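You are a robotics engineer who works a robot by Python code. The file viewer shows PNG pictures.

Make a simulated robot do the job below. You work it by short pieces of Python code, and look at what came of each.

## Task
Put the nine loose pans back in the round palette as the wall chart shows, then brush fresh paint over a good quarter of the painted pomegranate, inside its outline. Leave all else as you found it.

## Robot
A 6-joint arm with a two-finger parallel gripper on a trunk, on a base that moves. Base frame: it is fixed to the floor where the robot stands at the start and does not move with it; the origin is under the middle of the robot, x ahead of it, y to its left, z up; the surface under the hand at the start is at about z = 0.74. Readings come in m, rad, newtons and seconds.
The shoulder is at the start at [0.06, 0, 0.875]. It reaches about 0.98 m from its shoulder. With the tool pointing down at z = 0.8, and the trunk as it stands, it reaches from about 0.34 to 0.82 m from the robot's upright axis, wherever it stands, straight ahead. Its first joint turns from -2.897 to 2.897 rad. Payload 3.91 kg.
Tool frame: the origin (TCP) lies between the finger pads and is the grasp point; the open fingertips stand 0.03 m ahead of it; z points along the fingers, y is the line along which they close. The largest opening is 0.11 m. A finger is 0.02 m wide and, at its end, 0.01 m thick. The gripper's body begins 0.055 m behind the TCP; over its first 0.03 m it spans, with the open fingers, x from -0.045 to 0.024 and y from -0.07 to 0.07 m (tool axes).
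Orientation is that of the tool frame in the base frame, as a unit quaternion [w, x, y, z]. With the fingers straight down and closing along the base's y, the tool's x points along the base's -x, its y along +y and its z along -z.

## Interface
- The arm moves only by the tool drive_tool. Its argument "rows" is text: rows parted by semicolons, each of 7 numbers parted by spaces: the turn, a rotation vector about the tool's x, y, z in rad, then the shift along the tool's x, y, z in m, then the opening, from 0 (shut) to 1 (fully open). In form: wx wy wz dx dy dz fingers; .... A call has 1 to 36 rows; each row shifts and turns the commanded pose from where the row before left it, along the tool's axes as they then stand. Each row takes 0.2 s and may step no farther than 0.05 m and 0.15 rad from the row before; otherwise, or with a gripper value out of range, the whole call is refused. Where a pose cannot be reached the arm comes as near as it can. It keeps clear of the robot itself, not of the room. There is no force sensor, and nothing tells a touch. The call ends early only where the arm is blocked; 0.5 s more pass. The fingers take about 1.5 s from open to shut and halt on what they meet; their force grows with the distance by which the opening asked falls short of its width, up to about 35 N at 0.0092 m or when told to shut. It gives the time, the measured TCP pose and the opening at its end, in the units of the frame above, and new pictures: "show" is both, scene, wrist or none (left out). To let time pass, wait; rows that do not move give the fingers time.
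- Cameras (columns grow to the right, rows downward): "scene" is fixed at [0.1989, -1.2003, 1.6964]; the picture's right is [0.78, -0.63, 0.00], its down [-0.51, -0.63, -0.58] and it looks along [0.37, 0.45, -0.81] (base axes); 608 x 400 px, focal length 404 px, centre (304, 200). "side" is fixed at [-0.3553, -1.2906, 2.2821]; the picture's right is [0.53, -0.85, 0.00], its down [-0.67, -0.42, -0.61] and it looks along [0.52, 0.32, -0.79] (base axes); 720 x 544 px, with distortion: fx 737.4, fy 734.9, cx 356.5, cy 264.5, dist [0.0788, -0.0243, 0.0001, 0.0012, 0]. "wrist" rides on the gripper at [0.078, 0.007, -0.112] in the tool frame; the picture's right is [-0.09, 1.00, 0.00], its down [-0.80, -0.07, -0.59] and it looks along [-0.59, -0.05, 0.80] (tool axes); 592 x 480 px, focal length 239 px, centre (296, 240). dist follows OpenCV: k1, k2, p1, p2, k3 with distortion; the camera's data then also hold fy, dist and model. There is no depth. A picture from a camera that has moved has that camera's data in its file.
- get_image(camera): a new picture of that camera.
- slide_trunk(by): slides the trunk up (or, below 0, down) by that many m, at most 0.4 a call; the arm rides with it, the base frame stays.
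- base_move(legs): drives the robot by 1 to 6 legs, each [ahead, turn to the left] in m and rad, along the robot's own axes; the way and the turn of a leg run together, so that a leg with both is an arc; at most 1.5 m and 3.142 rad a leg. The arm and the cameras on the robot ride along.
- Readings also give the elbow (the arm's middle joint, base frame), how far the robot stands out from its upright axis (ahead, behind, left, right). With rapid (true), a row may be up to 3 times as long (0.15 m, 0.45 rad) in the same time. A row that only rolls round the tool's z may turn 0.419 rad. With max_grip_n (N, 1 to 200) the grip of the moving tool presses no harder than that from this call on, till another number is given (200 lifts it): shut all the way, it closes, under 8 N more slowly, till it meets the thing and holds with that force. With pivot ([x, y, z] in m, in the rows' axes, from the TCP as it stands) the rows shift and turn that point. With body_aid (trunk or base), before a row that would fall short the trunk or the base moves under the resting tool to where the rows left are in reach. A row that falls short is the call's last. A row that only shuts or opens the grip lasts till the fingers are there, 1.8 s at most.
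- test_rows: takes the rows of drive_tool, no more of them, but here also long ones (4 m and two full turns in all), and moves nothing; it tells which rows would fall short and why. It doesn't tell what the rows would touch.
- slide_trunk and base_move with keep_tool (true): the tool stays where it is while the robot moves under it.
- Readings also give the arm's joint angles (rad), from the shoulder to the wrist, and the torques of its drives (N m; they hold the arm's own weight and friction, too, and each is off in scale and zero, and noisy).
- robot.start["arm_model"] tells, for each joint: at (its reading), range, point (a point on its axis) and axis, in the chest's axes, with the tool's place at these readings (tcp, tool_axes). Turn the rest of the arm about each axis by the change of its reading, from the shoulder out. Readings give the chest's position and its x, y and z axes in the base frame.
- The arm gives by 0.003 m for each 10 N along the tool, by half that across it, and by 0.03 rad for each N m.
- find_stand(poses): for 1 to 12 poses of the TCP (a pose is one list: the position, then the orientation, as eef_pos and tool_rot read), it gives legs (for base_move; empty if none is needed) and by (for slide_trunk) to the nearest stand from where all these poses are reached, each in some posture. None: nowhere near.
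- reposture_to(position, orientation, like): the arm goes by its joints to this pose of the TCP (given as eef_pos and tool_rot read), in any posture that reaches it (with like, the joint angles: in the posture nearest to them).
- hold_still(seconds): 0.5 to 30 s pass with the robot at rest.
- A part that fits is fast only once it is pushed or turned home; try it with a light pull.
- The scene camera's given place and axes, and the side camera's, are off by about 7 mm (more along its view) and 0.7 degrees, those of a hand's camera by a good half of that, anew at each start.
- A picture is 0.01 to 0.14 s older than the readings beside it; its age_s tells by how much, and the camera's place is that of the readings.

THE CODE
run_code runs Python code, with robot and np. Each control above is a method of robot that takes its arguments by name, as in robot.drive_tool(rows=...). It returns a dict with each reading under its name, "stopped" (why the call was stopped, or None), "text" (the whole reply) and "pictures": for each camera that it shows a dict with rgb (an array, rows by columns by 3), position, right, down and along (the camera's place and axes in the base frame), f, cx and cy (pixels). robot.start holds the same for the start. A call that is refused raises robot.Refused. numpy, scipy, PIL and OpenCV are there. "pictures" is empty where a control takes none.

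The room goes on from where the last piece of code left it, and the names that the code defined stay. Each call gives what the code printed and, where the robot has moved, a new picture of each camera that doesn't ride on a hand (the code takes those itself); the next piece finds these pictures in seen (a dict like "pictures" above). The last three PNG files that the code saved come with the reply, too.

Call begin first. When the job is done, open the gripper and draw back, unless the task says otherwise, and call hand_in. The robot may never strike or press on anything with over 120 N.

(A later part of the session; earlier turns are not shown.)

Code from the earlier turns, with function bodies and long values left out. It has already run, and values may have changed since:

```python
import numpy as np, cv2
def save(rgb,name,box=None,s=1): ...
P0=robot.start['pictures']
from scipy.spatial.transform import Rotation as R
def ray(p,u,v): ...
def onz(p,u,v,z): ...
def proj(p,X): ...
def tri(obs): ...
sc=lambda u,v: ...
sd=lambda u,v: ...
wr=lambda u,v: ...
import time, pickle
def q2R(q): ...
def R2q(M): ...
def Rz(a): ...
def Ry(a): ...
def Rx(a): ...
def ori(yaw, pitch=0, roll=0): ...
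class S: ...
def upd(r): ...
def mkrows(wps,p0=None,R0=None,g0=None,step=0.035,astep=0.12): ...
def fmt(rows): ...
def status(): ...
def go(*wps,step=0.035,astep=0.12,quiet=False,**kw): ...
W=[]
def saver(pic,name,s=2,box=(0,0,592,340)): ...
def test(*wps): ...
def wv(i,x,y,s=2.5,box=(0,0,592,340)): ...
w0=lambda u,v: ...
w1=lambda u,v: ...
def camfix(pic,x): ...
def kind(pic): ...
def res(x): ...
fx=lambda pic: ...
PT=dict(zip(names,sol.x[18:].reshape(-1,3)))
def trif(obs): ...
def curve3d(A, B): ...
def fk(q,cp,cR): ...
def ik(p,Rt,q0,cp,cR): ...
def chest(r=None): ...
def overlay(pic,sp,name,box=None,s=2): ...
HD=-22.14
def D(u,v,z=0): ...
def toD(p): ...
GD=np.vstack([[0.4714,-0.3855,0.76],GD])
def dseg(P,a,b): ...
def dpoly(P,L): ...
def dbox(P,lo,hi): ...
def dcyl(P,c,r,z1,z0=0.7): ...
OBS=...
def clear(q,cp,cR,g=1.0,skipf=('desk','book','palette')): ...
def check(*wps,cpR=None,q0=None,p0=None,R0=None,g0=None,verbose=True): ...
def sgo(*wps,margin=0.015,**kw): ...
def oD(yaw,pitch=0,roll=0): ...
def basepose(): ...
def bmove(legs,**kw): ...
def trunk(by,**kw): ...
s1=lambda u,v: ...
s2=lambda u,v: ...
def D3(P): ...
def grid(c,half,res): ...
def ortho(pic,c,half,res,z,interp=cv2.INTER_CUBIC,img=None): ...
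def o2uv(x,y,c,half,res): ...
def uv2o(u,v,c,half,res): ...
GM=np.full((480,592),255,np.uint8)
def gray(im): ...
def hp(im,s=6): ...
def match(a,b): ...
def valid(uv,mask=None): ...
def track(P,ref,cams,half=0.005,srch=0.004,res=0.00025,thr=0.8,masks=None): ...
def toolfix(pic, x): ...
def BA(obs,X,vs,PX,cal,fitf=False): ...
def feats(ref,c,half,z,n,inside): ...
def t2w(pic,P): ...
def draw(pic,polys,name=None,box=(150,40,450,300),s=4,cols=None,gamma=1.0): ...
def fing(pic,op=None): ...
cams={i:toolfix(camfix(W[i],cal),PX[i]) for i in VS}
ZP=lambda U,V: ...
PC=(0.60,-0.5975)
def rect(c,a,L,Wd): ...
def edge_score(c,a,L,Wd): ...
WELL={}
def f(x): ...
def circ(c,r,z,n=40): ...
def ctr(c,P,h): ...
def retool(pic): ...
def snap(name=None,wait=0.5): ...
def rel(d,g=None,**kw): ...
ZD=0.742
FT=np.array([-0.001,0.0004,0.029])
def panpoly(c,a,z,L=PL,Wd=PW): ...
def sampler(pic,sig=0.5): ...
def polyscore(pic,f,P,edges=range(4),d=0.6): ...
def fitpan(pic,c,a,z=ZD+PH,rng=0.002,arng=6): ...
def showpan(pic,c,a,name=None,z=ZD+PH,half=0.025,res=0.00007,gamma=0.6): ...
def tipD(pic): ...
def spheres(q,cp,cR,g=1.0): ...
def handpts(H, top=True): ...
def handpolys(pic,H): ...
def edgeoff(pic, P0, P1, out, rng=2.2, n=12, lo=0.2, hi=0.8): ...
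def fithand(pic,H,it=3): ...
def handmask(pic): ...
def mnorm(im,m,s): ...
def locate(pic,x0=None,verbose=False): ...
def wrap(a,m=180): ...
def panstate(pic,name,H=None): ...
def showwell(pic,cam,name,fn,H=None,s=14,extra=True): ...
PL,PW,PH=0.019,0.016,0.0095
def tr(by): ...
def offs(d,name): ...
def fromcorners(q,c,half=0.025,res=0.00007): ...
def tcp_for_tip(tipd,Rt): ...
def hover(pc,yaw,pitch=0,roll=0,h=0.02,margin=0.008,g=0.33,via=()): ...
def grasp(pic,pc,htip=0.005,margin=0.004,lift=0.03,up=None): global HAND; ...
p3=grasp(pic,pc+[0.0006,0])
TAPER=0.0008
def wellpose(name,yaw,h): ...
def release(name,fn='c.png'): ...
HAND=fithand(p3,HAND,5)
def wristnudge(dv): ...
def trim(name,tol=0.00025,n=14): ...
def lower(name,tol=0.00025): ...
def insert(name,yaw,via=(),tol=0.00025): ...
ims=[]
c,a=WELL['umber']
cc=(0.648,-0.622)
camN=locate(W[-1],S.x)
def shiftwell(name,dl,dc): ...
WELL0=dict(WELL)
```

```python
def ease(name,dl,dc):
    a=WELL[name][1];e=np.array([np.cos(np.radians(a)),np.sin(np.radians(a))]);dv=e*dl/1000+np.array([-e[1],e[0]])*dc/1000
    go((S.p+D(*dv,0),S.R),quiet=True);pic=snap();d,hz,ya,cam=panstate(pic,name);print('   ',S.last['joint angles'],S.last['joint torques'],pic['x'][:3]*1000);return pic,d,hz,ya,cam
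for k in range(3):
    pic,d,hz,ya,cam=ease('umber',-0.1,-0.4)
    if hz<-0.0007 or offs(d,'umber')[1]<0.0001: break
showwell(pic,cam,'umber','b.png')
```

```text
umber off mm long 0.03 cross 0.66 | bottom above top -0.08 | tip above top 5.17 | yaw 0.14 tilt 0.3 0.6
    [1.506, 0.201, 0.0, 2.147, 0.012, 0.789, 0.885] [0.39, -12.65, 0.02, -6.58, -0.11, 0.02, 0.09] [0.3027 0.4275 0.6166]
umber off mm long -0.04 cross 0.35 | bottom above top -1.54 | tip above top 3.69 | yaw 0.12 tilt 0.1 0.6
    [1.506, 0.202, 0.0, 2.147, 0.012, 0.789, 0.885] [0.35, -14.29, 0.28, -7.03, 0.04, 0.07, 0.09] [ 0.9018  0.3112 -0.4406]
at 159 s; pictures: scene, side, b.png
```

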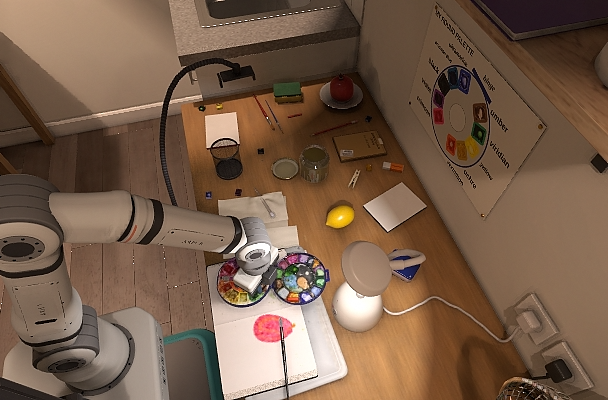

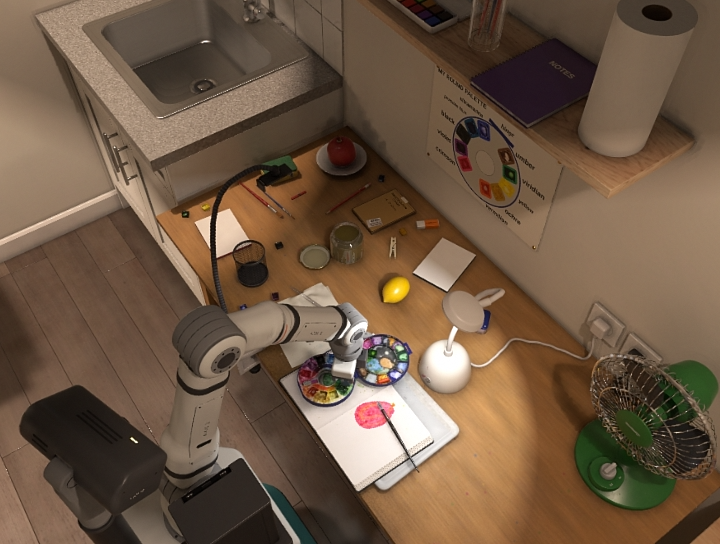

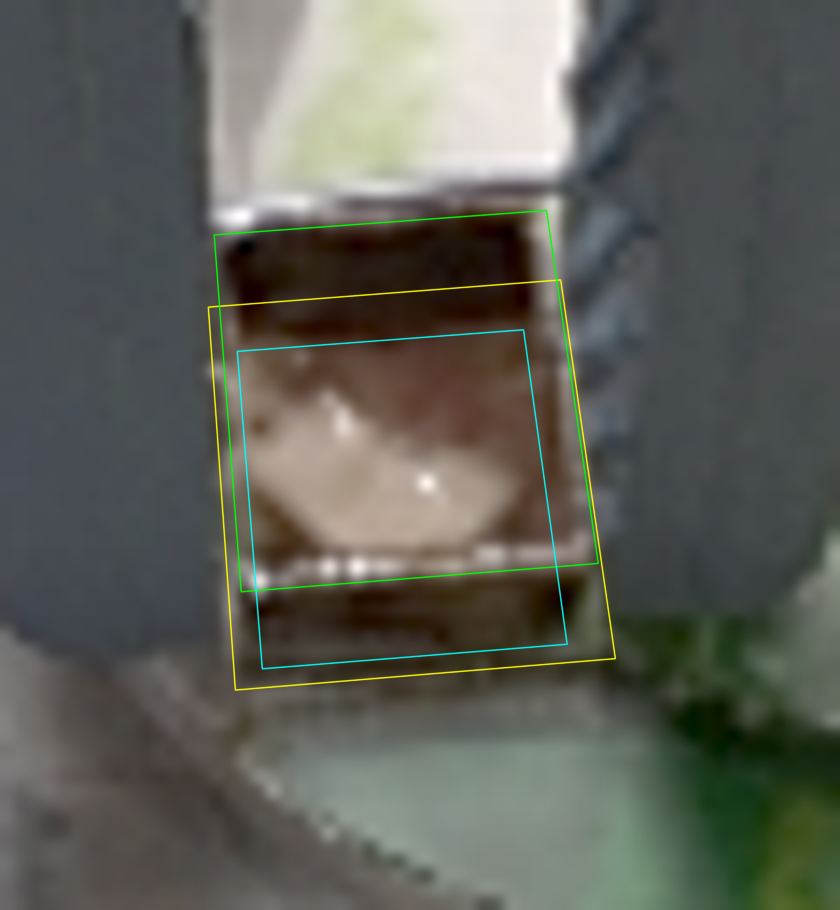

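```python
tr(-0.0026);S.dz-=0.0026;pic=snap();d,hz,ya,cam=panstate(pic,'umber');print(S.last['joint torques'])
if hz<-0.0033: release('umber')
WELL=dict(WELL0);print(S.last['chest position'])
```

```text
umber off mm long -0.07 cross 0.26 | bottom above top -4.47 | tip above top 0.78 | yaw 0.13 tilt 0.1 0.6
[-0.28, -14.09, 0.11, -6.44, -0.02, 0.03, 0.04]
[-0.06, -0.7558, 0.8702]
at 166 s; pictures: scene, side, c.png
```

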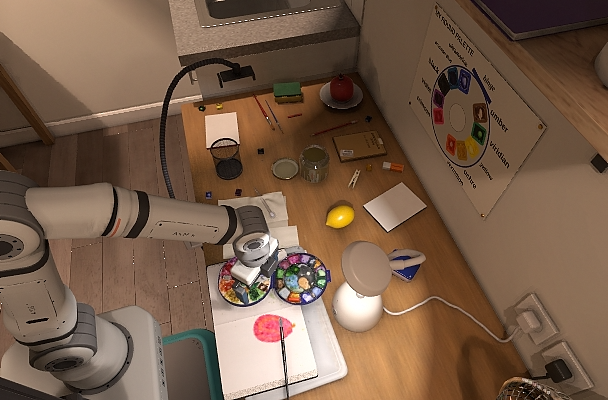

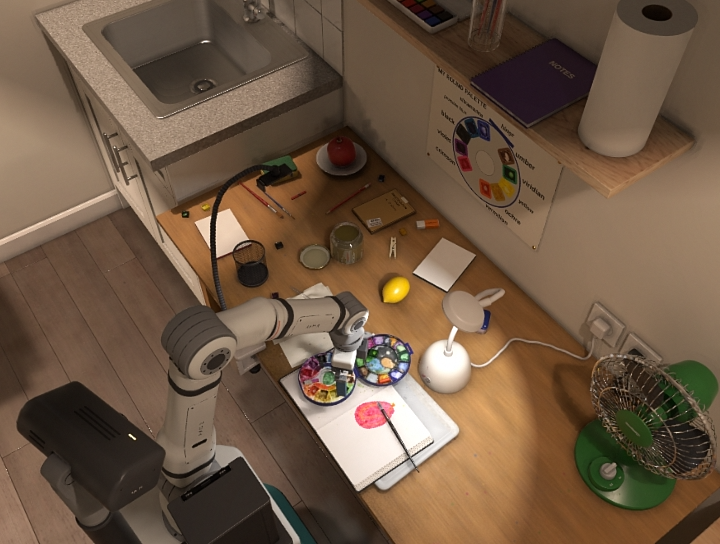

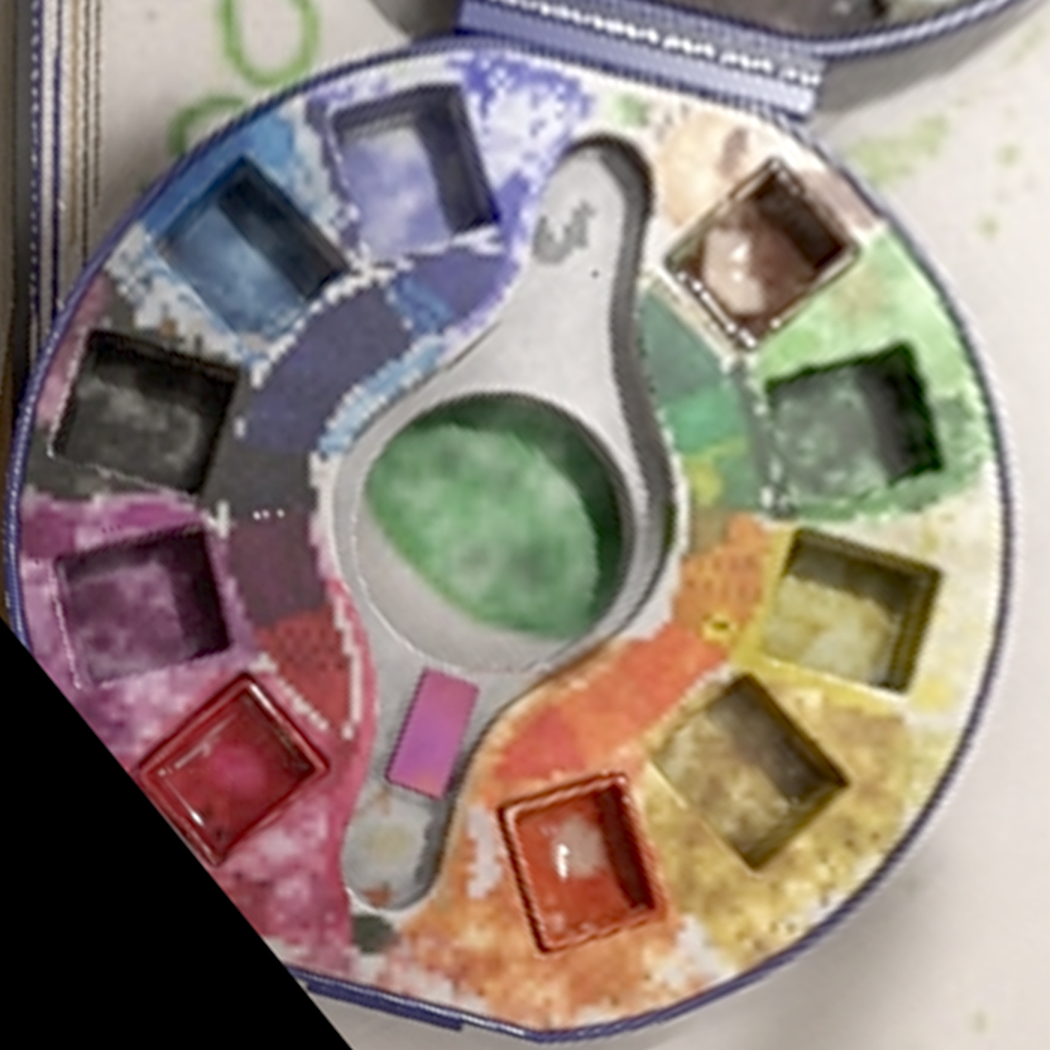

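```python
PAN={k:toD(PT[k])[:2] for k in['ochre','pruss','violet','ultra','black','yellow','green']}
rows_=[]
for k,c in PAN.items():
    sc_=[]
    for i,w_ in enumerate(W):
        cam=fx(w_);P=D(*c,0.75);dd=(P-cam['position'])@cam['along']
        if dd<0.05: continue
        uv=proj(cam,D3(np.c_[rect(c,0,0.03,0.03),np.full(4,0.75)]))
        if uv.min()<1 or uv[:,0].max()>590 or uv[:,1].max()>300: continue
        m=handmask(w_);m[262:275]=GM[262:275]
        if (GM if w_['open']>0.1 else m)[uv[:,1].astype(int),uv[:,0].astype(int)].min()==0: continue
        sc_.append((cv2.contourArea(uv.astype(np.float32)),i))
    sc_.sort(reverse=True);ii=[i for _,i in sc_[:3]];print(k,c,ii)
    ims=[(255*(ortho(fx(W[i]),c,0.022,0.0002,ZD+PH)[0]/255.)**0.6).astype(np.uint8) for i in ii]
    while len(ims)<3: ims.append(np.zeros((220,220,3),np.uint8))
    rows_.append(np.vstack(ims))
save(np.hstack(rows_),'a.png')
```

```text
ochre [ 1.0376 -0.3294] [3, 2]
pruss [ 1.113  -0.1304] [3, 2]
violet [ 0.6367 -0.3103] [16, 15, 14]
ultra [ 0.5518 -0.2955] [0, 1]
black [ 0.7343 -0.1713] [3, 2, 0]
yellow [0.6413 0.068 ] [1]
green [0.5832 0.0778] [1]
at 166 s; pictures: a.png
```

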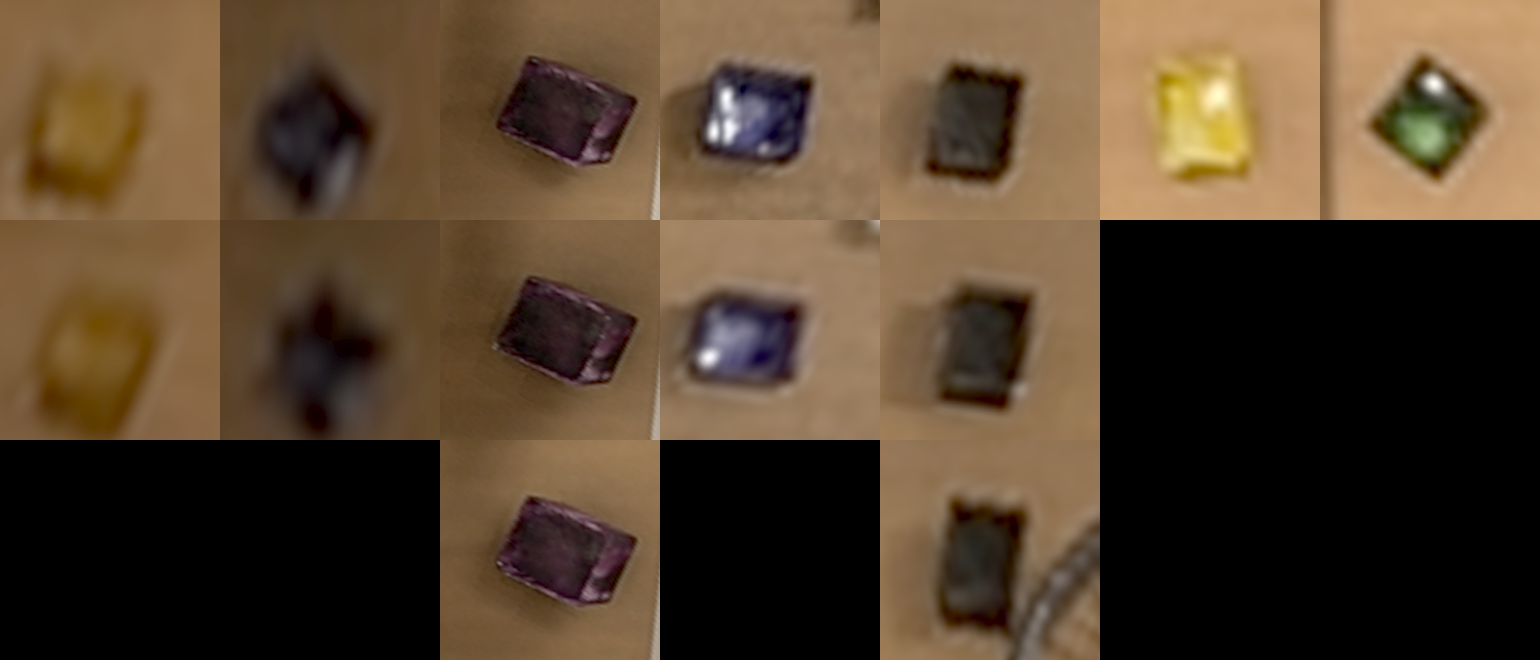

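```python
def chestat(u,v,h=90.5,z=0.875): return D(u,v,z),Rz(HD+h)
def seed(p,Rt,cp,cR):
    w=cR.T@(p-Rt[:,2]*0.205-cp)-[0.06,0,0];q0=-np.arctan2(w[1],w[0]);ex=cR.T@(-Rt[:,0]);
    q6=wrap(-q0-np.arctan2(ex[1],ex[0]),360)
    return np.array([q0,0.4,0,1.6,0,1.1,q6*1.0]) if False else np.array([q0,0.4,0,1.6,0,1.1,(q6+np.pi)%(2*np.pi)-np.pi])
def posecl(p,Rt,cp,cR,g=0.33):
    q,e=ik(p,Rt,seed(p,Rt,cp,cR),cp,cR)
    if e>0.001 or q[3]<0.42 or q[3]>2.45 or abs(q[6])>2.85: return None
    return clear(q,cp,cR,g)[0],q
def plan(name,angs,vs,zs=(0.875,),pits=(0,),us=(0.228,),n=8):
    out=[]
    for u in us:
     for v in vs:
      for z in zs:
        cp,cR=chestat(u,v,z=z)
        for a in angs:
            for pt in pits:
                Rt=oD(a,pt);r=posecl(tcp_for_tip((*PAN[name],ZD+0.006),Rt),Rt,cp,cR)
                if r: out.append((r[0],u,round(v,2),z,a,pt,np.round(r[1],2)))
    out.sort(key=lambda x:-(min(x[0][0],0.04)-abs(x[5])*0.0002))
    print(name)
    for o in out[:n]: print('  ',*o)
t=time.time()
plan('violet',[62,-118],[-0.85,-0.72,-0.6,-0.2,-0.1,0],zs=(0.8,0.875,0.98),pits=(0,15,-15))
plan('ultra',[82,-98],[-0.85,-0.72,-0.2,-0.1,0],zs=(0.8,0.875,0.98),pits=(0,15,-15))
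plan('ochre',[-12],[-0.72,-0.65,-0.58,-0.3,-0.25,-0.2,-0.1],zs=(0.875,0.98),pits=(0,10,20,30))
plan('black',[-9,171],[-0.3,-0.2,-0.1,0],zs=(0.875,0.98),pits=(0,10))
plan('yellow',[5,185],[-0.3,-0.2,-0.1,0],zs=(0.875,0.98),pits=(0,))
plan('green',[45,-45,135,-135],[-0.3,-0.2,-0.1],zs=(0.875,),pits=(0,))
plan('pruss',[45,-45],[-0.3,-0.2,-0.1],zs=(0.875,0.98),pits=(20,30,40),us=(0.228,0.28,0.31))
print(time.time()-t)
```

```text
violet
   (0.035, 'cup', 'finger') 0.228 -0.85 0.8 -118 -15 [0.74 0.53 0.   1.57 0.09 0.79 2.85]
   (0.035, 'cup', 'finger') 0.228 -0.85 0.875 -118 -15 [0.74 0.62 0.   1.64 0.1  0.63 2.83]
   (0.035, 'cup', 'finger') 0.228 -0.85 0.98 -118 -15 [0.74 0.78 0.   1.67 0.15 0.43 2.78]
   (0.035, 'cup', 'finger') 0.228 -0.72 0.8 -118 -15 [0.92 0.33 0.   1.89 0.17 0.69 2.61]
   (0.035, 'cup', 'finger') 0.228 -0.72 0.875 -118 -15 [0.92 0.44 0.   1.96 0.22 0.51 2.55]
   (0.035, 'cup', 'finger') 0.228 -0.72 0.98 -118 -15 [0.92 0.64 0.   1.99 0.38 0.29 2.37]
   (0.035, 'cup', 'finger') 0.228 -0.6 0.98 -118 -15 [1.14 0.55 0.   2.19 0.7  0.24 1.82]
   (0.028, 'cup', 'motor') 0.228 -0.85 0.8 62 15 [ 0.74  0.52  0.    1.58  0.09  0.79 -0.29]
ultra
   (-0.002, 'goose', 'fore') 0.228 -0.2 0.8 -98 0 [ 2.02  0.05  0.    2.25 -0.    0.85  1.27]
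   (-0.002, 'goose', 'wrist') 0.228 -0.1 0.8 -98 0 [ 2.24  0.16  0.    2.1  -0.    0.88  1.05]
   (-0.002, 'goose', 'wrist') 0.228 -0.1 0.875 -98 0 [ 2.24  0.29  0.    2.17 -0.    0.67  1.05]
   (-0.003, 'goose', 'wrist') 0.228 -0.1 0.8 82 0 [ 2.25  0.17  0.    2.09 -0.    0.88 -2.1 ]
   (-0.003, 'goose', 'wrist') 0.228 0 0.8 -98 0 [ 2.41  0.31  0.    1.89 -0.    0.94  0.88]
   (-0.003, 'goose', 'wrist') 0.228 0 0.875 -98 0 [ 2.41  0.42  0.    1.96 -0.    0.76  0.88]
   (-0.004, 'goose', 'fore') 0.228 -0.2 0.8 82 0 [ 2.03  0.05  0.    2.24 -0.    0.85 -1.88]
   (-0.001, 'cup', 'body') 0.228 -0.2 0.8 -98 15 [ 1.86  0.03  0.    2.29 -0.36  0.82  1.68]
ochre
   (0.008, 'jar', 'cam') 0.228 -0.58 0.875 -12 20 [ 1.3   1.21  0.    0.49 -0.18  1.13  0.54]
   (0.008, 'jar', 'cam') 0.228 -0.58 0.98 -12 20 [ 1.3   1.31  0.    0.58 -0.2   0.95  0.58]
   (0.008, 'jar', 'cam') 0.228 -0.25 0.875 -12 20 [ 1.75  1.1   0.    0.72 -0.02  0.97  0.05]
   (0.008, 'jar', 'cam') 0.228 -0.2 0.875 -12 20 [ 1.81  1.15  0.    0.62  0.01  1.02 -0.03]
   (-0.002, 'goose', 'upper') 0.228 -0.3 0.875 -12 20 [ 1.68  1.07  0.    0.79 -0.05  0.94  0.13]
   (-0.007, 'holder', 'elbow') 0.228 -0.2 0.98 -12 20 [ 1.81  1.26  0.    0.68  0.01  0.85 -0.03]
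   (-0.017, 'jar', 'cam') 0.228 -0.65 0.875 -12 30 [ 1.19  1.16  0.    0.64 -0.36  0.92  0.76]
   (-0.017, 'jar', 'cam') 0.228 -0.65 0.98 -12 30 [ 1.19  1.29  0.    0.68 -0.41  0.78  0.84]
black
   (0.032, 'cup', 'body') 0.228 -0.2 0.875 -9 0 [ 1.64  0.47  0.    1.87 -0.    0.8   0.1 ]
   (0.032, 'cup', 'body') 0.228 -0.2 0.98 -9 0 [ 1.64  0.66  0.    1.91 -0.    0.57  0.1 ]
   (0.032, 'cup', 'body') 0.228 -0.1 0.875 -9 0 [ 1.83  0.5   0.    1.82 -0.    0.82 -0.1 ]
   (0.032, 'cup', 'body') 0.228 -0.1 0.98 -9 0 [ 1.83  0.69  0.    1.86 -0.    0.6  -0.1 ]
   (0.032, 'cup', 'body') 0.228 0 0.875 -9 0 [ 2.01  0.57  0.    1.7  -0.    0.87 -0.27]
   (0.032, 'cup', 'body') 0.228 0 0.98 -9 0 [ 2.01  0.74  0.    1.73 -0.    0.67 -0.27]
   (0.019, 'goose', 'elbow') 0.228 -0.3 0.98 -9 0 [ 1.44  0.67  0.    1.9  -0.    0.58  0.29]
   (0.019, 'goose', 'elbow') 0.228 -0.3 0.98 171 0 [ 1.44  0.67  0.    1.89 -0.    0.58 -2.85]
yellow
   (0.004, 'counter', 'body') 0.228 -0.3 0.875 5 0 [ 0.94  0.49  0.    1.84 -0.    0.81  0.55]
   (0.004, 'counter', 'body') 0.228 -0.3 0.98 5 0 [ 0.94  0.67  0.    1.88 -0.    0.59  0.55]
   (0.004, 'counter', 'body') 0.228 -0.3 0.98 185 0 [ 0.94  0.68  0.    1.88 -0.    0.59 -2.59]
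   (0.004, 'counter', 'body') 0.228 -0.2 0.875 5 0 [ 1.11  0.39  0.    2.02 -0.    0.73  0.38]
   (0.004, 'counter', 'body') 0.228 -0.2 0.98 5 0 [ 1.11  0.59  0.    2.06 -0.    0.49  0.38]
   (0.004, 'counter', 'body') 0.228 -0.1 0.875 5 0 [ 1.32  0.32  0.    2.13 -0.    0.69  0.17]
   (0.004, 'counter', 'body') 0.228 -0.1 0.98 5 0 [ 1.32  0.54  0.    2.17 -0.    0.43  0.17]
   (0.004, 'counter', 'body') 0.228 0 0.875 5 0 [ 1.56  0.29  0.    2.17 -0.    0.68 -0.07]
green
   (0.003, 'counter', 'body') 0.228 -0.3 0.875 45 0 [ 0.85  0.41  0.    1.97 -0.    0.75 -0.06]
   (0.003, 'counter', 'body') 0.228 -0.3 0.875 135 0 [ 0.85  0.42  0.    1.97 -0.    0.75 -1.63]
   (0.003, 'counter', 'body') 0.228 -0.2 0.875 45 0 [ 1.03  0.3   0.    2.16 -0.    0.68 -0.24]
   (0.003, 'counter', 'body') 0.228 -0.2 0.875 135 0 [ 1.03  0.3   0.    2.16 -0.    0.68 -1.81]
   (0.003, 'counter', 'body') 0.228 -0.1 0.875 45 0 [ 1.26  0.22  0.    2.29 -0.    0.64 -0.47]
   (0.003, 'counter', 'body') 0.228 -0.1 0.875 135 0 [ 1.26  0.22  0.    2.28 -0.    0.64 -2.04]
   (-0.018, 'counter', 'cam') 0.228 -0.3 0.875 -45 0 [ 0.85  0.42  0.    1.97 -0.    0.75  1.52]
   (-0.018, 'counter', 'cam') 0.228 -0.2 0.875 -45 0 [ 1.03  0.3   0.    2.16 -0.    0.68  1.34]
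pruss
   (0.032, 'wall', 'finger') 0.28 -0.2 0.875 45 40 [ 1.71  1.1   0.    0.83  0.72  0.88 -1.3 ]
   (0.032, 'wall', 'finger') 0.28 -0.1 0.875 45 40 [ 1.84  1.2   0.    0.64  0.7   1.04 -1.34]
   (0.032, 'wall', 'finger') 0.28 -0.1 0.98 45 40 [ 1.84  1.34  0.    0.64  0.77  0.94 -1.45]
   (0.032, 'wall', 'finger') 0.31 -0.1 0.875 45 40 [ 1.86  1.07  0.    0.9   0.76  0.94 -1.45]
   (0.032, 'wall', 'finger') 0.31 -0.1 0.98 45 40 [ 1.86  1.21  0.    0.9   0.85  0.84 -1.59]
   (0.025, 'wall', 'body') 0.28 -0.3 0.875 45 30 [ 1.54  1.16  0.    0.64  0.42  0.98 -0.92]
   (0.025, 'wall', 'body') 0.28 -0.2 0.875 45 30 [ 1.68  1.18  0.    0.6   0.46  1.05 -1.05]
   (0.025, 'wall', 'body') 0.28 -0.2 0.98 45 30 [ 1.68  1.3   0.    0.64  0.51  0.91 -1.14]
8.266809463500977
at 166 s; pictures: none, as the robot has not moved
```

```python
print(np.round(GD,3))
# counter edge lines seen in W1 (top edge, underside edge, side panel foot)
for n,q,z in [('top corner',(905,320),0.9085),('top edge',(872,455),0.9085)]: print(n,toD(onz(fx(W[1]),q[0]/2,q[1]/2,z)))
for n,q,z in [('top edge W2',(300,840),0.9085),('top edge W2',(510,380),0.9085),('desk edge W2',(475,840),0.742),('desk edge W2',(575,470),0.742)]: print(n,toD(onz(fx(W[2]),*wv(2,*q)[1:],z)))
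for q in [(180,54),(360,25)]: print('scene',toD(onz(fx(P0['scene']),*q,0.9085)))
t=time.time()
def plan(name,angs,vs,zs=(0.875,),pits=(0,),us=(0.228,),n=8,rolls=(0,),cap=0.04):
    out=[]
    for u in us:
     for v in vs:
      for z in zs:
        cp,cR=chestat(u,v,z=z)
        for a in angs:
            for pt in pits:
              for ro in rolls:
                Rt=oD(a,pt,ro);r=posecl(tcp_for_tip((*PAN[name],ZD+0.006),Rt),Rt,cp,cR)
                if r: out.append((r[0],u,round(v,2),z,a,pt,ro,np.round(r[1],2)))
    out.sort(key=lambda x:-(min(x[0][0],cap)-abs(x[5])*0.0002-abs(x[6])*0.0004))
    print(name)
    for o in out[:n]: print('  ',*o)
plan('ultra',[82,-98,-8,172],[-0.95,-0.85,-0.72,-0.1,0,0.08],zs=(0.65,0.75,0.875),pits=(0,15,-15,25,-25),n=14)
plan('ochre',[-12,168,78,-102],[-0.58,-0.52,-0.25,-0.2],zs=(0.875,),pits=(0,10,15,-10,-15),us=(0.228,0.28,0.31),n=12)
print(time.time()-t)
```

```text
[[ 0.471 -0.386  0.76 ]
 [ 0.47  -0.376  0.8  ]
 [ 0.473 -0.371  0.886]
 [ 0.481 -0.354  0.963]
 [ 0.495 -0.337  1.018]
 [ 0.518 -0.304  1.078]
 [ 0.546 -0.282  1.12 ]
 [ 0.578 -0.272  1.145]
 [ 0.61  -0.27   1.159]
 [ 0.648 -0.273  1.164]
 [ 0.68  -0.279  1.157]]
top corner [0.5495 0.1514 0.9085]
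top edge [0.6682 0.151  0.9085]
top edge W2 [0.5857 0.1476 0.9085]
top edge W2 [0.9947 0.146  0.9085]
desk edge W2 [0.666  0.1216 0.742 ]
desk edge W2 [1.0449 0.1032 0.742 ]
scene [0.557  0.162  0.9085]
scene [1.1719 0.157  0.9085]
ultra
   (0.007, 'goose', 'wrist') 0.228 -0.72 0.875 172 -25 0 [ 0.55  0.39  0.    2.1  -0.75  0.61 -1.36]
   (0.007, 'goose', 'body') 0.228 -0.1 0.65 172 -25 0 [ 2.4  -0.17  0.    2.08  0.34  0.9   2.3 ]
   (0.007, 'goose', 'body') 0.228 -0.1 0.75 172 -25 0 [ 2.4  -0.06  0.    2.28  0.46  0.63  2.13]
   (0.007, 'goose', 'body') 0.228 0 0.65 172 -25 0 [2.56 0.03 0.   1.88 0.39 0.97 2.11]
   (0.007, 'goose', 'body') 0.228 0 0.75 172 -25 0 [2.56 0.12 0.   2.06 0.5  0.72 1.96]
   (0.007, 'goose', 'body') 0.228 0.08 0.65 172 -25 0 [2.66 0.19 0.   1.68 0.41 1.04 2.04]
   (0.007, 'goose', 'body') 0.228 0.08 0.75 172 -25 0 [2.66 0.28 0.   1.85 0.49 0.8  1.9 ]
   (0.006, 'goose', 'body') 0.228 -0.72 0.875 -8 25 0 [ 0.55  0.39  0.    2.1  -0.75  0.61  1.79]
   (0.006, 'goose', 'body') 0.228 -0.1 0.65 -8 25 0 [ 2.4  -0.17  0.    2.09  0.35  0.9  -0.85]
   (0.006, 'goose', 'body') 0.228 -0.1 0.75 -8 25 0 [ 2.4  -0.06  0.    2.28  0.47  0.63 -1.02]
   (0.006, 'goose', 'body') 0.228 0 0.65 -8 25 0 [ 2.57  0.03  0.    1.89  0.4   0.97 -1.03]
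   (0.006, 'goose', 'body') 0.228 0 0.75 -8 25 0 [ 2.57  0.12  0.    2.07  0.5   0.72 -1.19]
   (0.006, 'goose', 'body') 0.228 0.08 0.65 -8 25 0 [ 2.66  0.19  0.    1.68  0.41  1.03 -1.11]
   (0.006, 'goose', 'body') 0.228 0.08 0.75 -8 25 0 [ 2.66  0.28  0.    1.86  0.49  0.8  -1.25]
ochre
   (0.041, 'holder', 'elbow') 0.31 -0.2 0.875 78 0 0 [ 1.84  1.16  0.    0.57 -0.    1.42 -1.62]
   (0.04, 'holder', 'elbow') 0.31 -0.2 0.875 -102 0 0 [ 1.83  1.15  0.    0.58 -0.    1.41  1.53]
   (0.041, 'goose', 'upper') 0.31 -0.58 0.875 168 -10 0 [ 1.3   0.99  0.    0.91 -0.09  1.09 -2.61]
   (0.038, 'goose', 'upper') 0.31 -0.58 0.875 78 0 0 [ 1.32  1.15  0.    0.57 -0.    1.41 -1.11]
   (0.051, 'goose', 'upper') 0.31 -0.58 0.875 78 10 0 [ 1.37  1.06  0.    0.77  0.17  1.24 -1.2 ]
   (0.05, 'goose', 'upper') 0.31 -0.58 0.875 -102 -10 0 [1.37 1.06 0.   0.76 0.17 1.25 1.94]
   (0.038, 'holder', 'elbow') 0.31 -0.2 0.875 -12 0 0 [ 1.83  1.15  0.    0.59 -0.    1.41 -0.05]
   (0.047, 'holder', 'elbow') 0.31 -0.2 0.875 78 10 0 [ 1.89  1.18  0.    0.53  0.17  1.45 -1.69]
   (0.047, 'holder', 'elbow') 0.31 -0.2 0.875 78 -10 0 [ 1.78  1.15  0.    0.59 -0.18  1.41 -1.53]
   (0.046, 'holder', 'elbow') 0.31 -0.2 0.875 -102 10 0 [ 1.78  1.15  0.    0.59 -0.18  1.4   1.61]
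   (0.045, 'holder', 'elbow') 0.31 -0.2 0.875 -102 -10 0 [1.89 1.17 0.   0.55 0.18 1.44 1.45]
   (0.049, 'goose', 'upper') 0.28 -0.58 0.875 78 15 0 [ 1.41  1.19  0.    0.52  0.25  1.34 -1.24]
13.41590666770935
at 166 s; pictures: none, as the robot has not moved
```

```python
OBS['counter']=lambda P:dbox(P,(0.547,0.147,0),(1.17,1,0.912))
t=time.time()
plan('ultra',[82,-98,-8,172],[-1.0,-0.9,-0.8,-0.72,0,0.08],zs=(0.7,0.8),pits=(0,10,-10,20,-20),rolls=(0,8,-8,14,-14),n=25,cap=0.03)
print(time.time()-t)
```

```text
ultra
   (0.034, 'goose', 'wrist') 0.228 -1.0 0.7 -98 -10 -14 [0.57 0.9  0.   0.63 0.29 1.55 2.75]
   (0.035, 'goose', 'wrist') 0.228 -1.0 0.8 -98 -10 -14 [0.57 0.9  0.   0.91 0.31 1.29 2.67]
   (0.034, 'goose', 'fore') 0.228 -0.9 0.7 -98 -10 -14 [0.65 0.59 0.   1.2  0.31 1.33 2.59]
   (0.034, 'goose', 'fore') 0.228 -0.9 0.8 -98 -10 -14 [0.65 0.65 0.   1.36 0.33 1.11 2.51]
   (0.028, 'goose', 'fore') 0.228 0.08 0.7 -98 -10 -14 [ 2.49  0.55  0.    1.25 -0.04  1.63  0.82]
   (0.023, 'cup', 'body') 0.228 0 0.7 -98 0 -8 [ 2.37  0.28  0.    1.65 -0.09  1.32  0.95]
   (0.027, 'goose', 'fore') 0.228 -0.8 0.7 -98 -10 -14 [0.76 0.38 0.   1.52 0.32 1.25 2.45]
   (0.027, 'goose', 'fore') 0.228 -0.8 0.8 -98 -10 -14 [0.76 0.47 0.   1.67 0.35 1.02 2.36]
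   (0.022, 'goose', 'wrist') 0.228 0.08 0.7 -98 0 -8 [ 2.47  0.43  0.    1.43 -0.1   1.39  0.84]
   (0.022, 'goose', 'wrist') 0.228 0.08 0.8 -98 0 -8 [ 2.47  0.5   0.    1.59 -0.1   1.15  0.87]
   (0.021, 'goose', 'fore') 0.228 0 0.8 -98 0 -8 [ 2.37  0.37  0.    1.81 -0.1   1.08  0.97]
   (0.023, 'cup', 'body') 0.228 -1.0 0.8 -98 0 -14 [0.55 1.08 0.   0.53 0.23 1.62 2.74]
   (0.023, 'cup', 'body') 0.228 0 0.7 -98 0 -14 [ 2.34  0.33  0.    1.59 -0.14  1.42  0.98]
   (0.023, 'cup', 'body') 0.228 0 0.8 -98 0 -14 [ 2.34  0.42  0.    1.74 -0.15  1.18  1.02]
   (0.023, 'cup', 'body') 0.228 0.08 0.7 -98 0 -14 [ 2.44  0.48  0.    1.37 -0.16  1.48  0.88]
   (0.023, 'cup', 'body') 0.228 0.08 0.8 -98 0 -14 [ 2.44  0.55  0.    1.53 -0.17  1.25  0.92]
   (0.026, 'cup', 'body') 0.228 0 0.7 172 -20 14 [2.43 0.01 0.   2.05 0.08 0.67 2.33]
   (0.026, 'cup', 'body') 0.228 0 0.8 172 -20 14 [2.43 0.14 0.   2.2  0.14 0.39 2.26]
   (0.026, 'cup', 'body') 0.228 0.08 0.7 172 -20 14 [2.55 0.16 0.   1.86 0.15 0.71 2.17]
   (0.026, 'cup', 'body') 0.228 0.08 0.8 172 -20 14 [2.55 0.27 0.   2.01 0.23 0.46 2.08]
   (0.023, 'goose', 'body') 0.228 0 0.7 172 -20 8 [2.48 0.04 0.   2.   0.2  0.77 2.24]
   (0.023, 'goose', 'body') 0.228 0 0.8 172 -20 8 [2.48 0.17 0.   2.15 0.3  0.5  2.12]
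   (0.023, 'goose', 'body') 0.228 0.08 0.7 172 -20 8 [2.58 0.19 0.   1.8  0.24 0.82 2.12]
   (0.023, 'goose', 'body') 0.228 0.08 0.8 172 -20 8 [2.58 0.3  0.   1.95 0.33 0.58 2.01]
   (0.023, 'cup', 'motor') 0.228 -1.0 0.7 82 10 14 [ 0.57  0.89  0.    0.65  0.29  1.54 -0.4 ]
17.789225816726685
at 166 s; pictures: none, as the robot has not moved
```

```python
def handR(H): return Ry(H[4])@Rz(H[3])
def handpts(H,top=True):
    L,Wd=(PL,PW) if top else (PL-2*TAPER,PW-2*TAPER)
    if S.cross: L,Wd=Wd,L
    P=np.array([[L/2,Wd/2,0],[L/2,-Wd/2,0],[-L/2,-Wd/2,0],[-L/2,Wd/2,0]])+[0,0,-PH if top else 0]
    return P@handR(H).T+H[:3]
S.cross=False
def fithand(pic,H,it=5,bias=0.0004):
    H=np.array(H,float);ex=handR(H)[:,0]
    for _ in range(it):
        T_,B_=handpolys(pic,H);cen=T_.mean(0)
        e1=edgeoff(pic,T_[2],T_[3],2*T_[2:].mean(0)-cen);e2=edgeoff(pic,B_[0],B_[1],2*B_[:2].mean(0)-B_.mean(0))
        H[:3]+=ex*(e2-e1)/2*0.00066
    ys=[]
    for P0_,P1_,o,sg in[(T_[2],T_[3],2*T_[2:].mean(0)-cen,1),(B_[0],B_[1],2*B_[:2].mean(0)-B_.mean(0),1)]:
        ys.append((edgeoff(pic,P0_,P1_,o,lo=.6,hi=.85)-edgeoff(pic,P0_,P1_,o,lo=.15,hi=.4))*0.00066/0.0072*57.3)
    print('edges px far/near',round(e1,2),round(e2,2),'edge skew deg',np.round(ys,1));H[:3]-=ex*bias;return H
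def panstate(pic,name,H=None):
    H=HAND if H is None else H;cam=locate(pic,getattr(S,'x',None));S.x=pic['x']
    Rp=cam['tR']@handR(H);b=toD(cam['tp']+cam['tR']@H[:3]);ex=toD(Rp[:,0]);ez=toD(Rp[:,2]);c,a=WELL[name]
    ya=wrap(np.degrees(np.arctan2(ex[1],ex[0]))-a-(90 if S.cross else 0));e=np.array([np.cos(np.radians(a)),np.sin(np.radians(a))]);d=b[:2]-c
    S.tipz=min(toD(cam['tp']+cam['tR']@(FT+[sx*.0095,0,0]))[2] for sx in(-1,1))-ZP(*c)
    print('%s long %.2f cross %.2f | bottom %.2f | tip %.2f | yaw %.2f tilt %.1f %.1f'%(name,d@e*1000,(d[1]*e[0]-d[0]*e[1])*1000,(b[2]-ZP(*c))*1000,S.tipz*1000,ya,np.degrees(ez[0]),np.degrees(ez[1])))
    return d,b[2]-ZP(*c),ya,cam
def wellpose(name,yaw,h):
    c,a=WELL[name];Rt=oD(yaw)@handR(HAND).T
    return D(c[0],c[1],ZP(*c)+h)-Rt@HAND[:3],Rt
def grasp(pic,pc,htip=0.005,margin=0.004,up=(0,0,0.03),fit=True):
    global HAND
    t=tipD(pic);tz=np.mean([t[2],(S.mp+S.mR@FT)[2]+0.0009,(S.p+S.R@FT)[2]+0.0008+S.zoff])
    dv=D(pc[0]-t[0],pc[1]-t[1],0)
    sgo((S.p+dv,S.R),(S.p+dv+[0,0,ZD+htip-tz],S.R),margin=margin,step=0.008,quiet=True)
    p1=snap();z=[tipD(p1)[2],(S.mp+S.mR@FT)[2]+0.0009];tq=S.last['joint torques']
    go((S.p,S.R,0.0),max_grip_n=14,quiet=True);p2=snap();z+=[tipD(p2)[2],(S.p+S.R@FT)[2]+0.0008+S.zoff]
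    print('tip z over desk mm',(np.array(z)-ZD)*1000,'opening',S.last['opening'],tq,S.last['joint torques'])
    Rt=p2['tR'];hz=np.dot(z,[.15,.35,.15,.35])-ZD
    Hb=FT+Rt.T@np.array([0,0,-hz]);dn=Rt.T@np.array([0,0,-1.]);pitch=np.degrees(np.arctan2(dn[0],dn[2]))
    sgo((S.p+np.array(up),S.R),margin=margin,step=0.01,quiet=True);p3=snap();print('opening',S.last['opening'],'pitch',pitch)
    HAND=np.array([Hb[0],0.00045,Hb[2],0,pitch])
    if fit: HAND=fithand(p3,HAND)
    print('HAND',HAND);BX=(262,178,322,243)
    save(np.hstack([draw(fx(p1),[],box=BX,s=9,gamma=0.6),draw(fx(p2),[],box=BX,s=9,gamma=0.6),draw(fx(p3),handpolys(p3,HAND),box=BX,s=9,gamma=0.6,cols=[(0,255,0),(0,255,255)])]),'a.png')
    S.hp=p3;return p3
S.zoff=0
def lower(name,tol=0.0003):
    pic,d,hz,ya,cam=trim(name,tol,8);t0=np.array(S.last['joint torques']);ims=[showwell(pic,cam,name,None,s=9)];S.dz=0;ok=False
    if np.abs(offs(d,name)).max()>0.0009: save(ims[0],'b.png');print('not centred');return False
    by=-(hz+0.0013);tr(by);S.dz+=by;pic=snap();d,hz,ya,cam=panstate(pic,name);dt=np.array(S.last['joint torques'])-t0;print('   dtorque',dt[[1,3]])
    inw=lambda:hz<-0.0006 and dt[1]+dt[3]<1.0
    if not inw():
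        print('   resting on the edge');p0=S.p.copy();R0=S.R.copy();a=WELL[name][1];e=np.array([np.cos(np.radians(a)),np.sin(np.radians(a))]);n=np.array([-e[1],e[0]]);d0=d.copy();hc=hz
        sg=1 if (toD(-S.R[:,0])[:2]@e)>0 else -1
        for dl,dc in[(0,0),(-.7,0),(.7,0),(0,.7),(0,-.7),(-1.2,0),(1.2,0)]:
            tg=(e*dl*sg+n*dc)/1000
            for rep in range(2):
                err=tg-d
                if np.linalg.norm(err)<0.0003: break
                go((S.p+D(*np.clip(err,-.001,.001),0),S.R),quiet=True);pic=snap();d,hz,ya,cam=panstate(pic,name);dt=np.array(S.last['joint torques'])-t0
                if hz<hc-0.0006 and dt[1]+dt[3]<1.2: break
            if hz<hc-0.0006 and dt[1]+dt[3]<1.2: ok=True;break
        print('   contact level',hc)
    else: ok=True
    ims.append(showwell(pic,cam,name,None,s=9))
    if ok:
        by=-(S.tipz-0.001)
        if by<-0.0005: tr(by);S.dz+=by;pic=snap();d,hz,ya,cam=panstate(pic,name);dt=np.array(S.last['joint torques'])-t0;print('   dtorque',dt[[1,3]]);ims.append(showwell(pic,cam,name,None,s=9))
        ok=S.tipz<0.0017 and dt[1]+dt[3]<1.5
    save(np.hstack(ims),'b.png');print('in' if ok else 'NOT IN');return ok
def release(name,fn='c.png'):
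    go((S.p,S.R,0.25 if S.cross else 0.22),quiet=True);upd(robot.hold_still(seconds=0.5))
    tr(max(-S.dz,0.004))
    rel((0,0,0.025),step=0.01);go((S.p,S.R,1.0),quiet=True);pic=snap();cam=locate(pic,S.x)
    o,_=ortho(cam,PC,0.07,0.0002,ZP);save((255*(o/255.)**0.65).astype(np.uint8),fn,s=1.5)
def look(name,pic=None):
    pic=pic or W[-1];o,_=ortho(fx(pic),PAN[name],0.025,0.00007,ZD+PH);save(255*(o/255.)**0.6,'a.png');saver(pic,'b.png',2.5)
Rt=oD(-118,-15)
sgo((D(0.64,-0.56,0.86),oD(-80,0),0.3),(D(0.66,-0.44,0.83),Rt),(tcp_for_tip((*PAN['violet'],ZD+0.03),Rt),Rt))
pic=snap();look('violet')
```

```text
clear [(0.036, 'cup', 'finger'), (0.04, 'goose', 'fore'), (0.069, 'clamp', 'finger'), (0.072, 'holder', 'wrist')] ikerr 0.0000 maxdq 0.10 qend [0.92 0.4  0.   1.93 0.19 0.58 2.58]
t 169.2 pos [ 0.4718 -0.5281  0.7993] err mm [ 4.2567  3.1074 -0.9707] rot err [ 0.0026  0.0024 -0.0013] open 0.0506 q [0.916, 0.407, 0.0, 1.922, 0.194, 0.581, 2.581] stop None
at 170 s; pictures: scene, side, a.png, b.png
```

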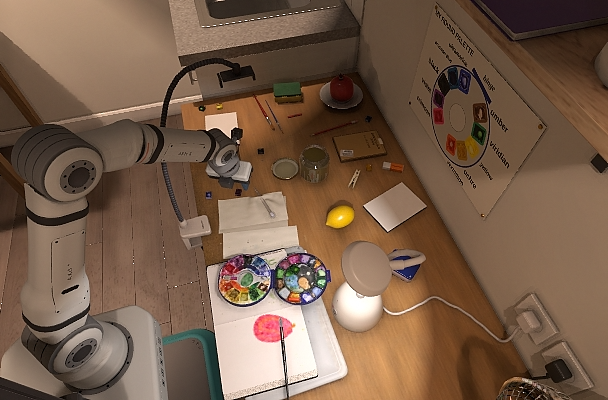

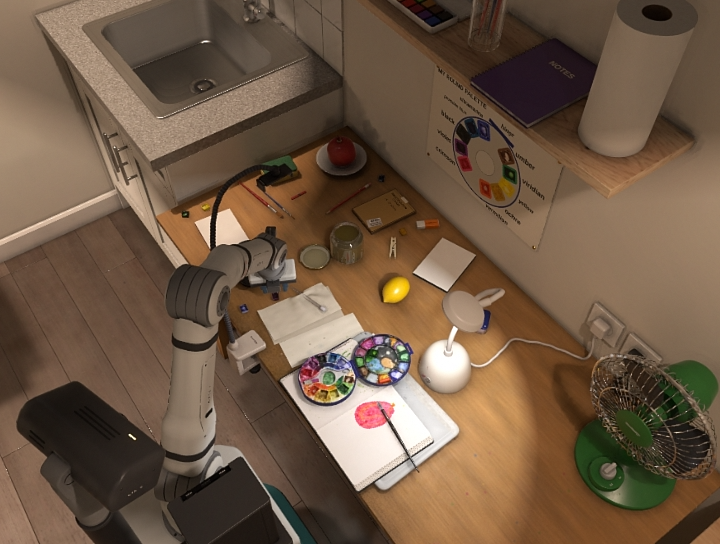

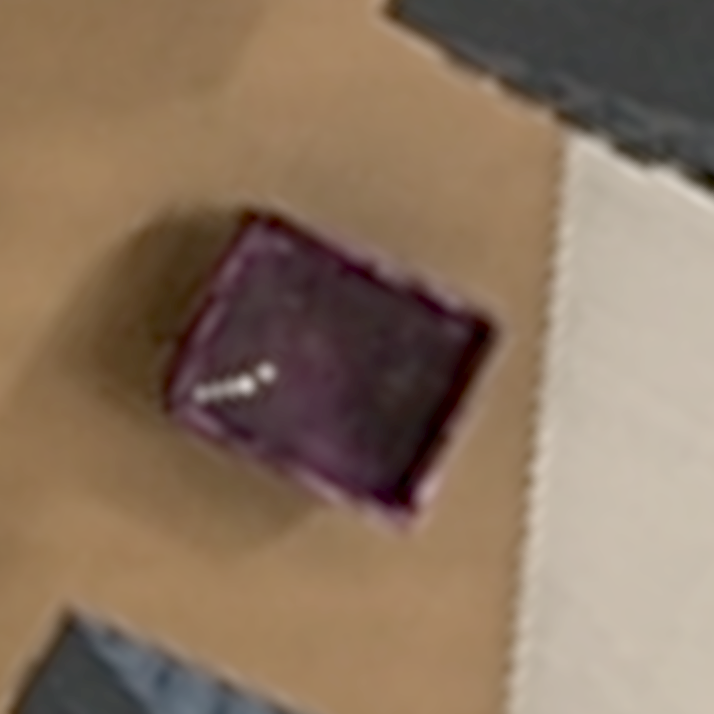

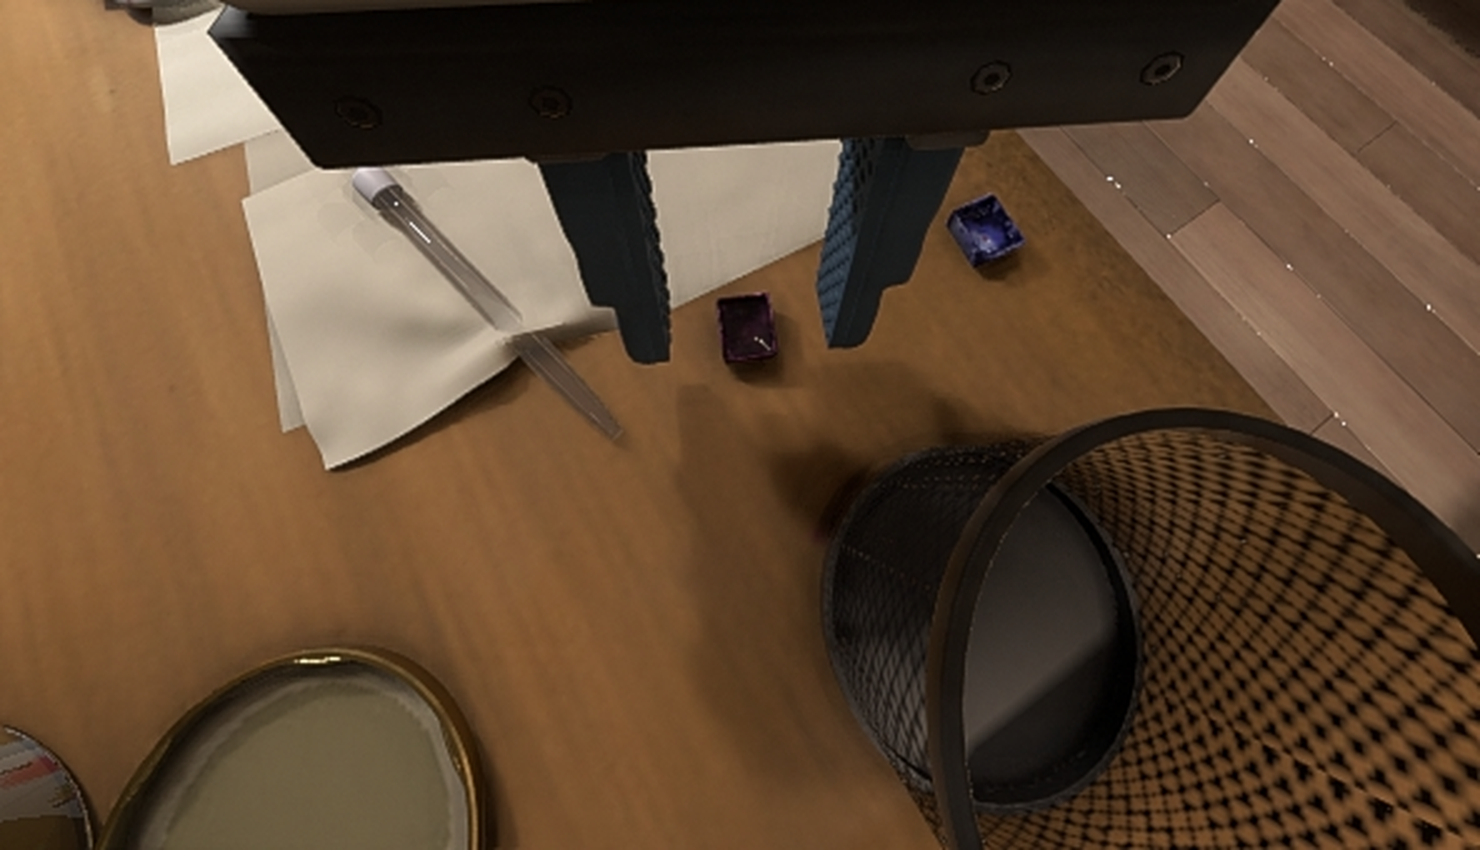

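```python
pc,pa=fromcorners([(262,208),(505,322),(408,535),(167,420)],PAN['violet'])
pic=hover(pc,pa-180,-15,g=0.25)
S.zoff=float(np.clip((S.mp-S.p)[2],-0.002,0.002))*0.7
save(showpan(pic,pc,pa),'b.png')
p3=grasp(pic,pc,htip=0.0062,up=(0,0,0.022))
```

```text
size 0.01874043289254545 0.01632250057436052 centre [ 0.6357 -0.3088] angle 65.18374996000841
clear [(0.036, 'cup', 'finger'), (0.041, 'goose', 'fore'), (0.071, 'clamp', 'finger'), (0.08, 'holder', 'wrist')] ikerr 0.0000 maxdq 0.08 qend [0.92 0.41 0.   1.93 0.22 0.57 2.5 ]
t 170.4 pos [ 0.4699 -0.5273  0.7896] err mm [ 2.4767  2.4191 -0.6707] rot err [0.0033 0.0021 0.0032] open 0.0277 q [0.918, 0.424, 0.0, 1.927, 0.223, 0.569, 2.494] stop None
tip [ 0.6383 -0.3045  0.7616] minus pan mm [2.5821 4.2741]
clear [(0.041, 'cup', 'finger'), (0.041, 'goose', 'fore'), (0.059, 'clamp', 'motor'), (0.078, 'desk', 'motor')] ikerr 0.0001 maxdq 0.03 qend [0.92 0.43 0.   1.96 0.24 0.53 2.48]
tip z over desk mm [6.0834 6.4332 6.4779 6.4757] opening 0.0161 [-0.28, -19.05, 0.16, -6.69, 0.09, -0.25, 0.02] [-0.28, -18.67, 0.49, -6.97, 0.14, -0.25, 0.06]
clear [(0.041, 'goose', 'wrist'), (0.046, 'cup', 'finger'), (0.068, 'clamp', 'motor'), (0.075, 'holder', 'wrist')] ikerr 0.0000 maxdq 0.03 qend [0.92 0.39 0.   1.94 0.22 0.58 2.5 ]
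opening 0.0161 pitch -15.025239236226367
edges px far/near 0.18 0.18 edge skew deg [-1.  -0.1]
HAND [ -0.0023   0.0004   0.0353   0.     -15.0252]
at 176 s; pictures: scene, side, b.png, a.png
```

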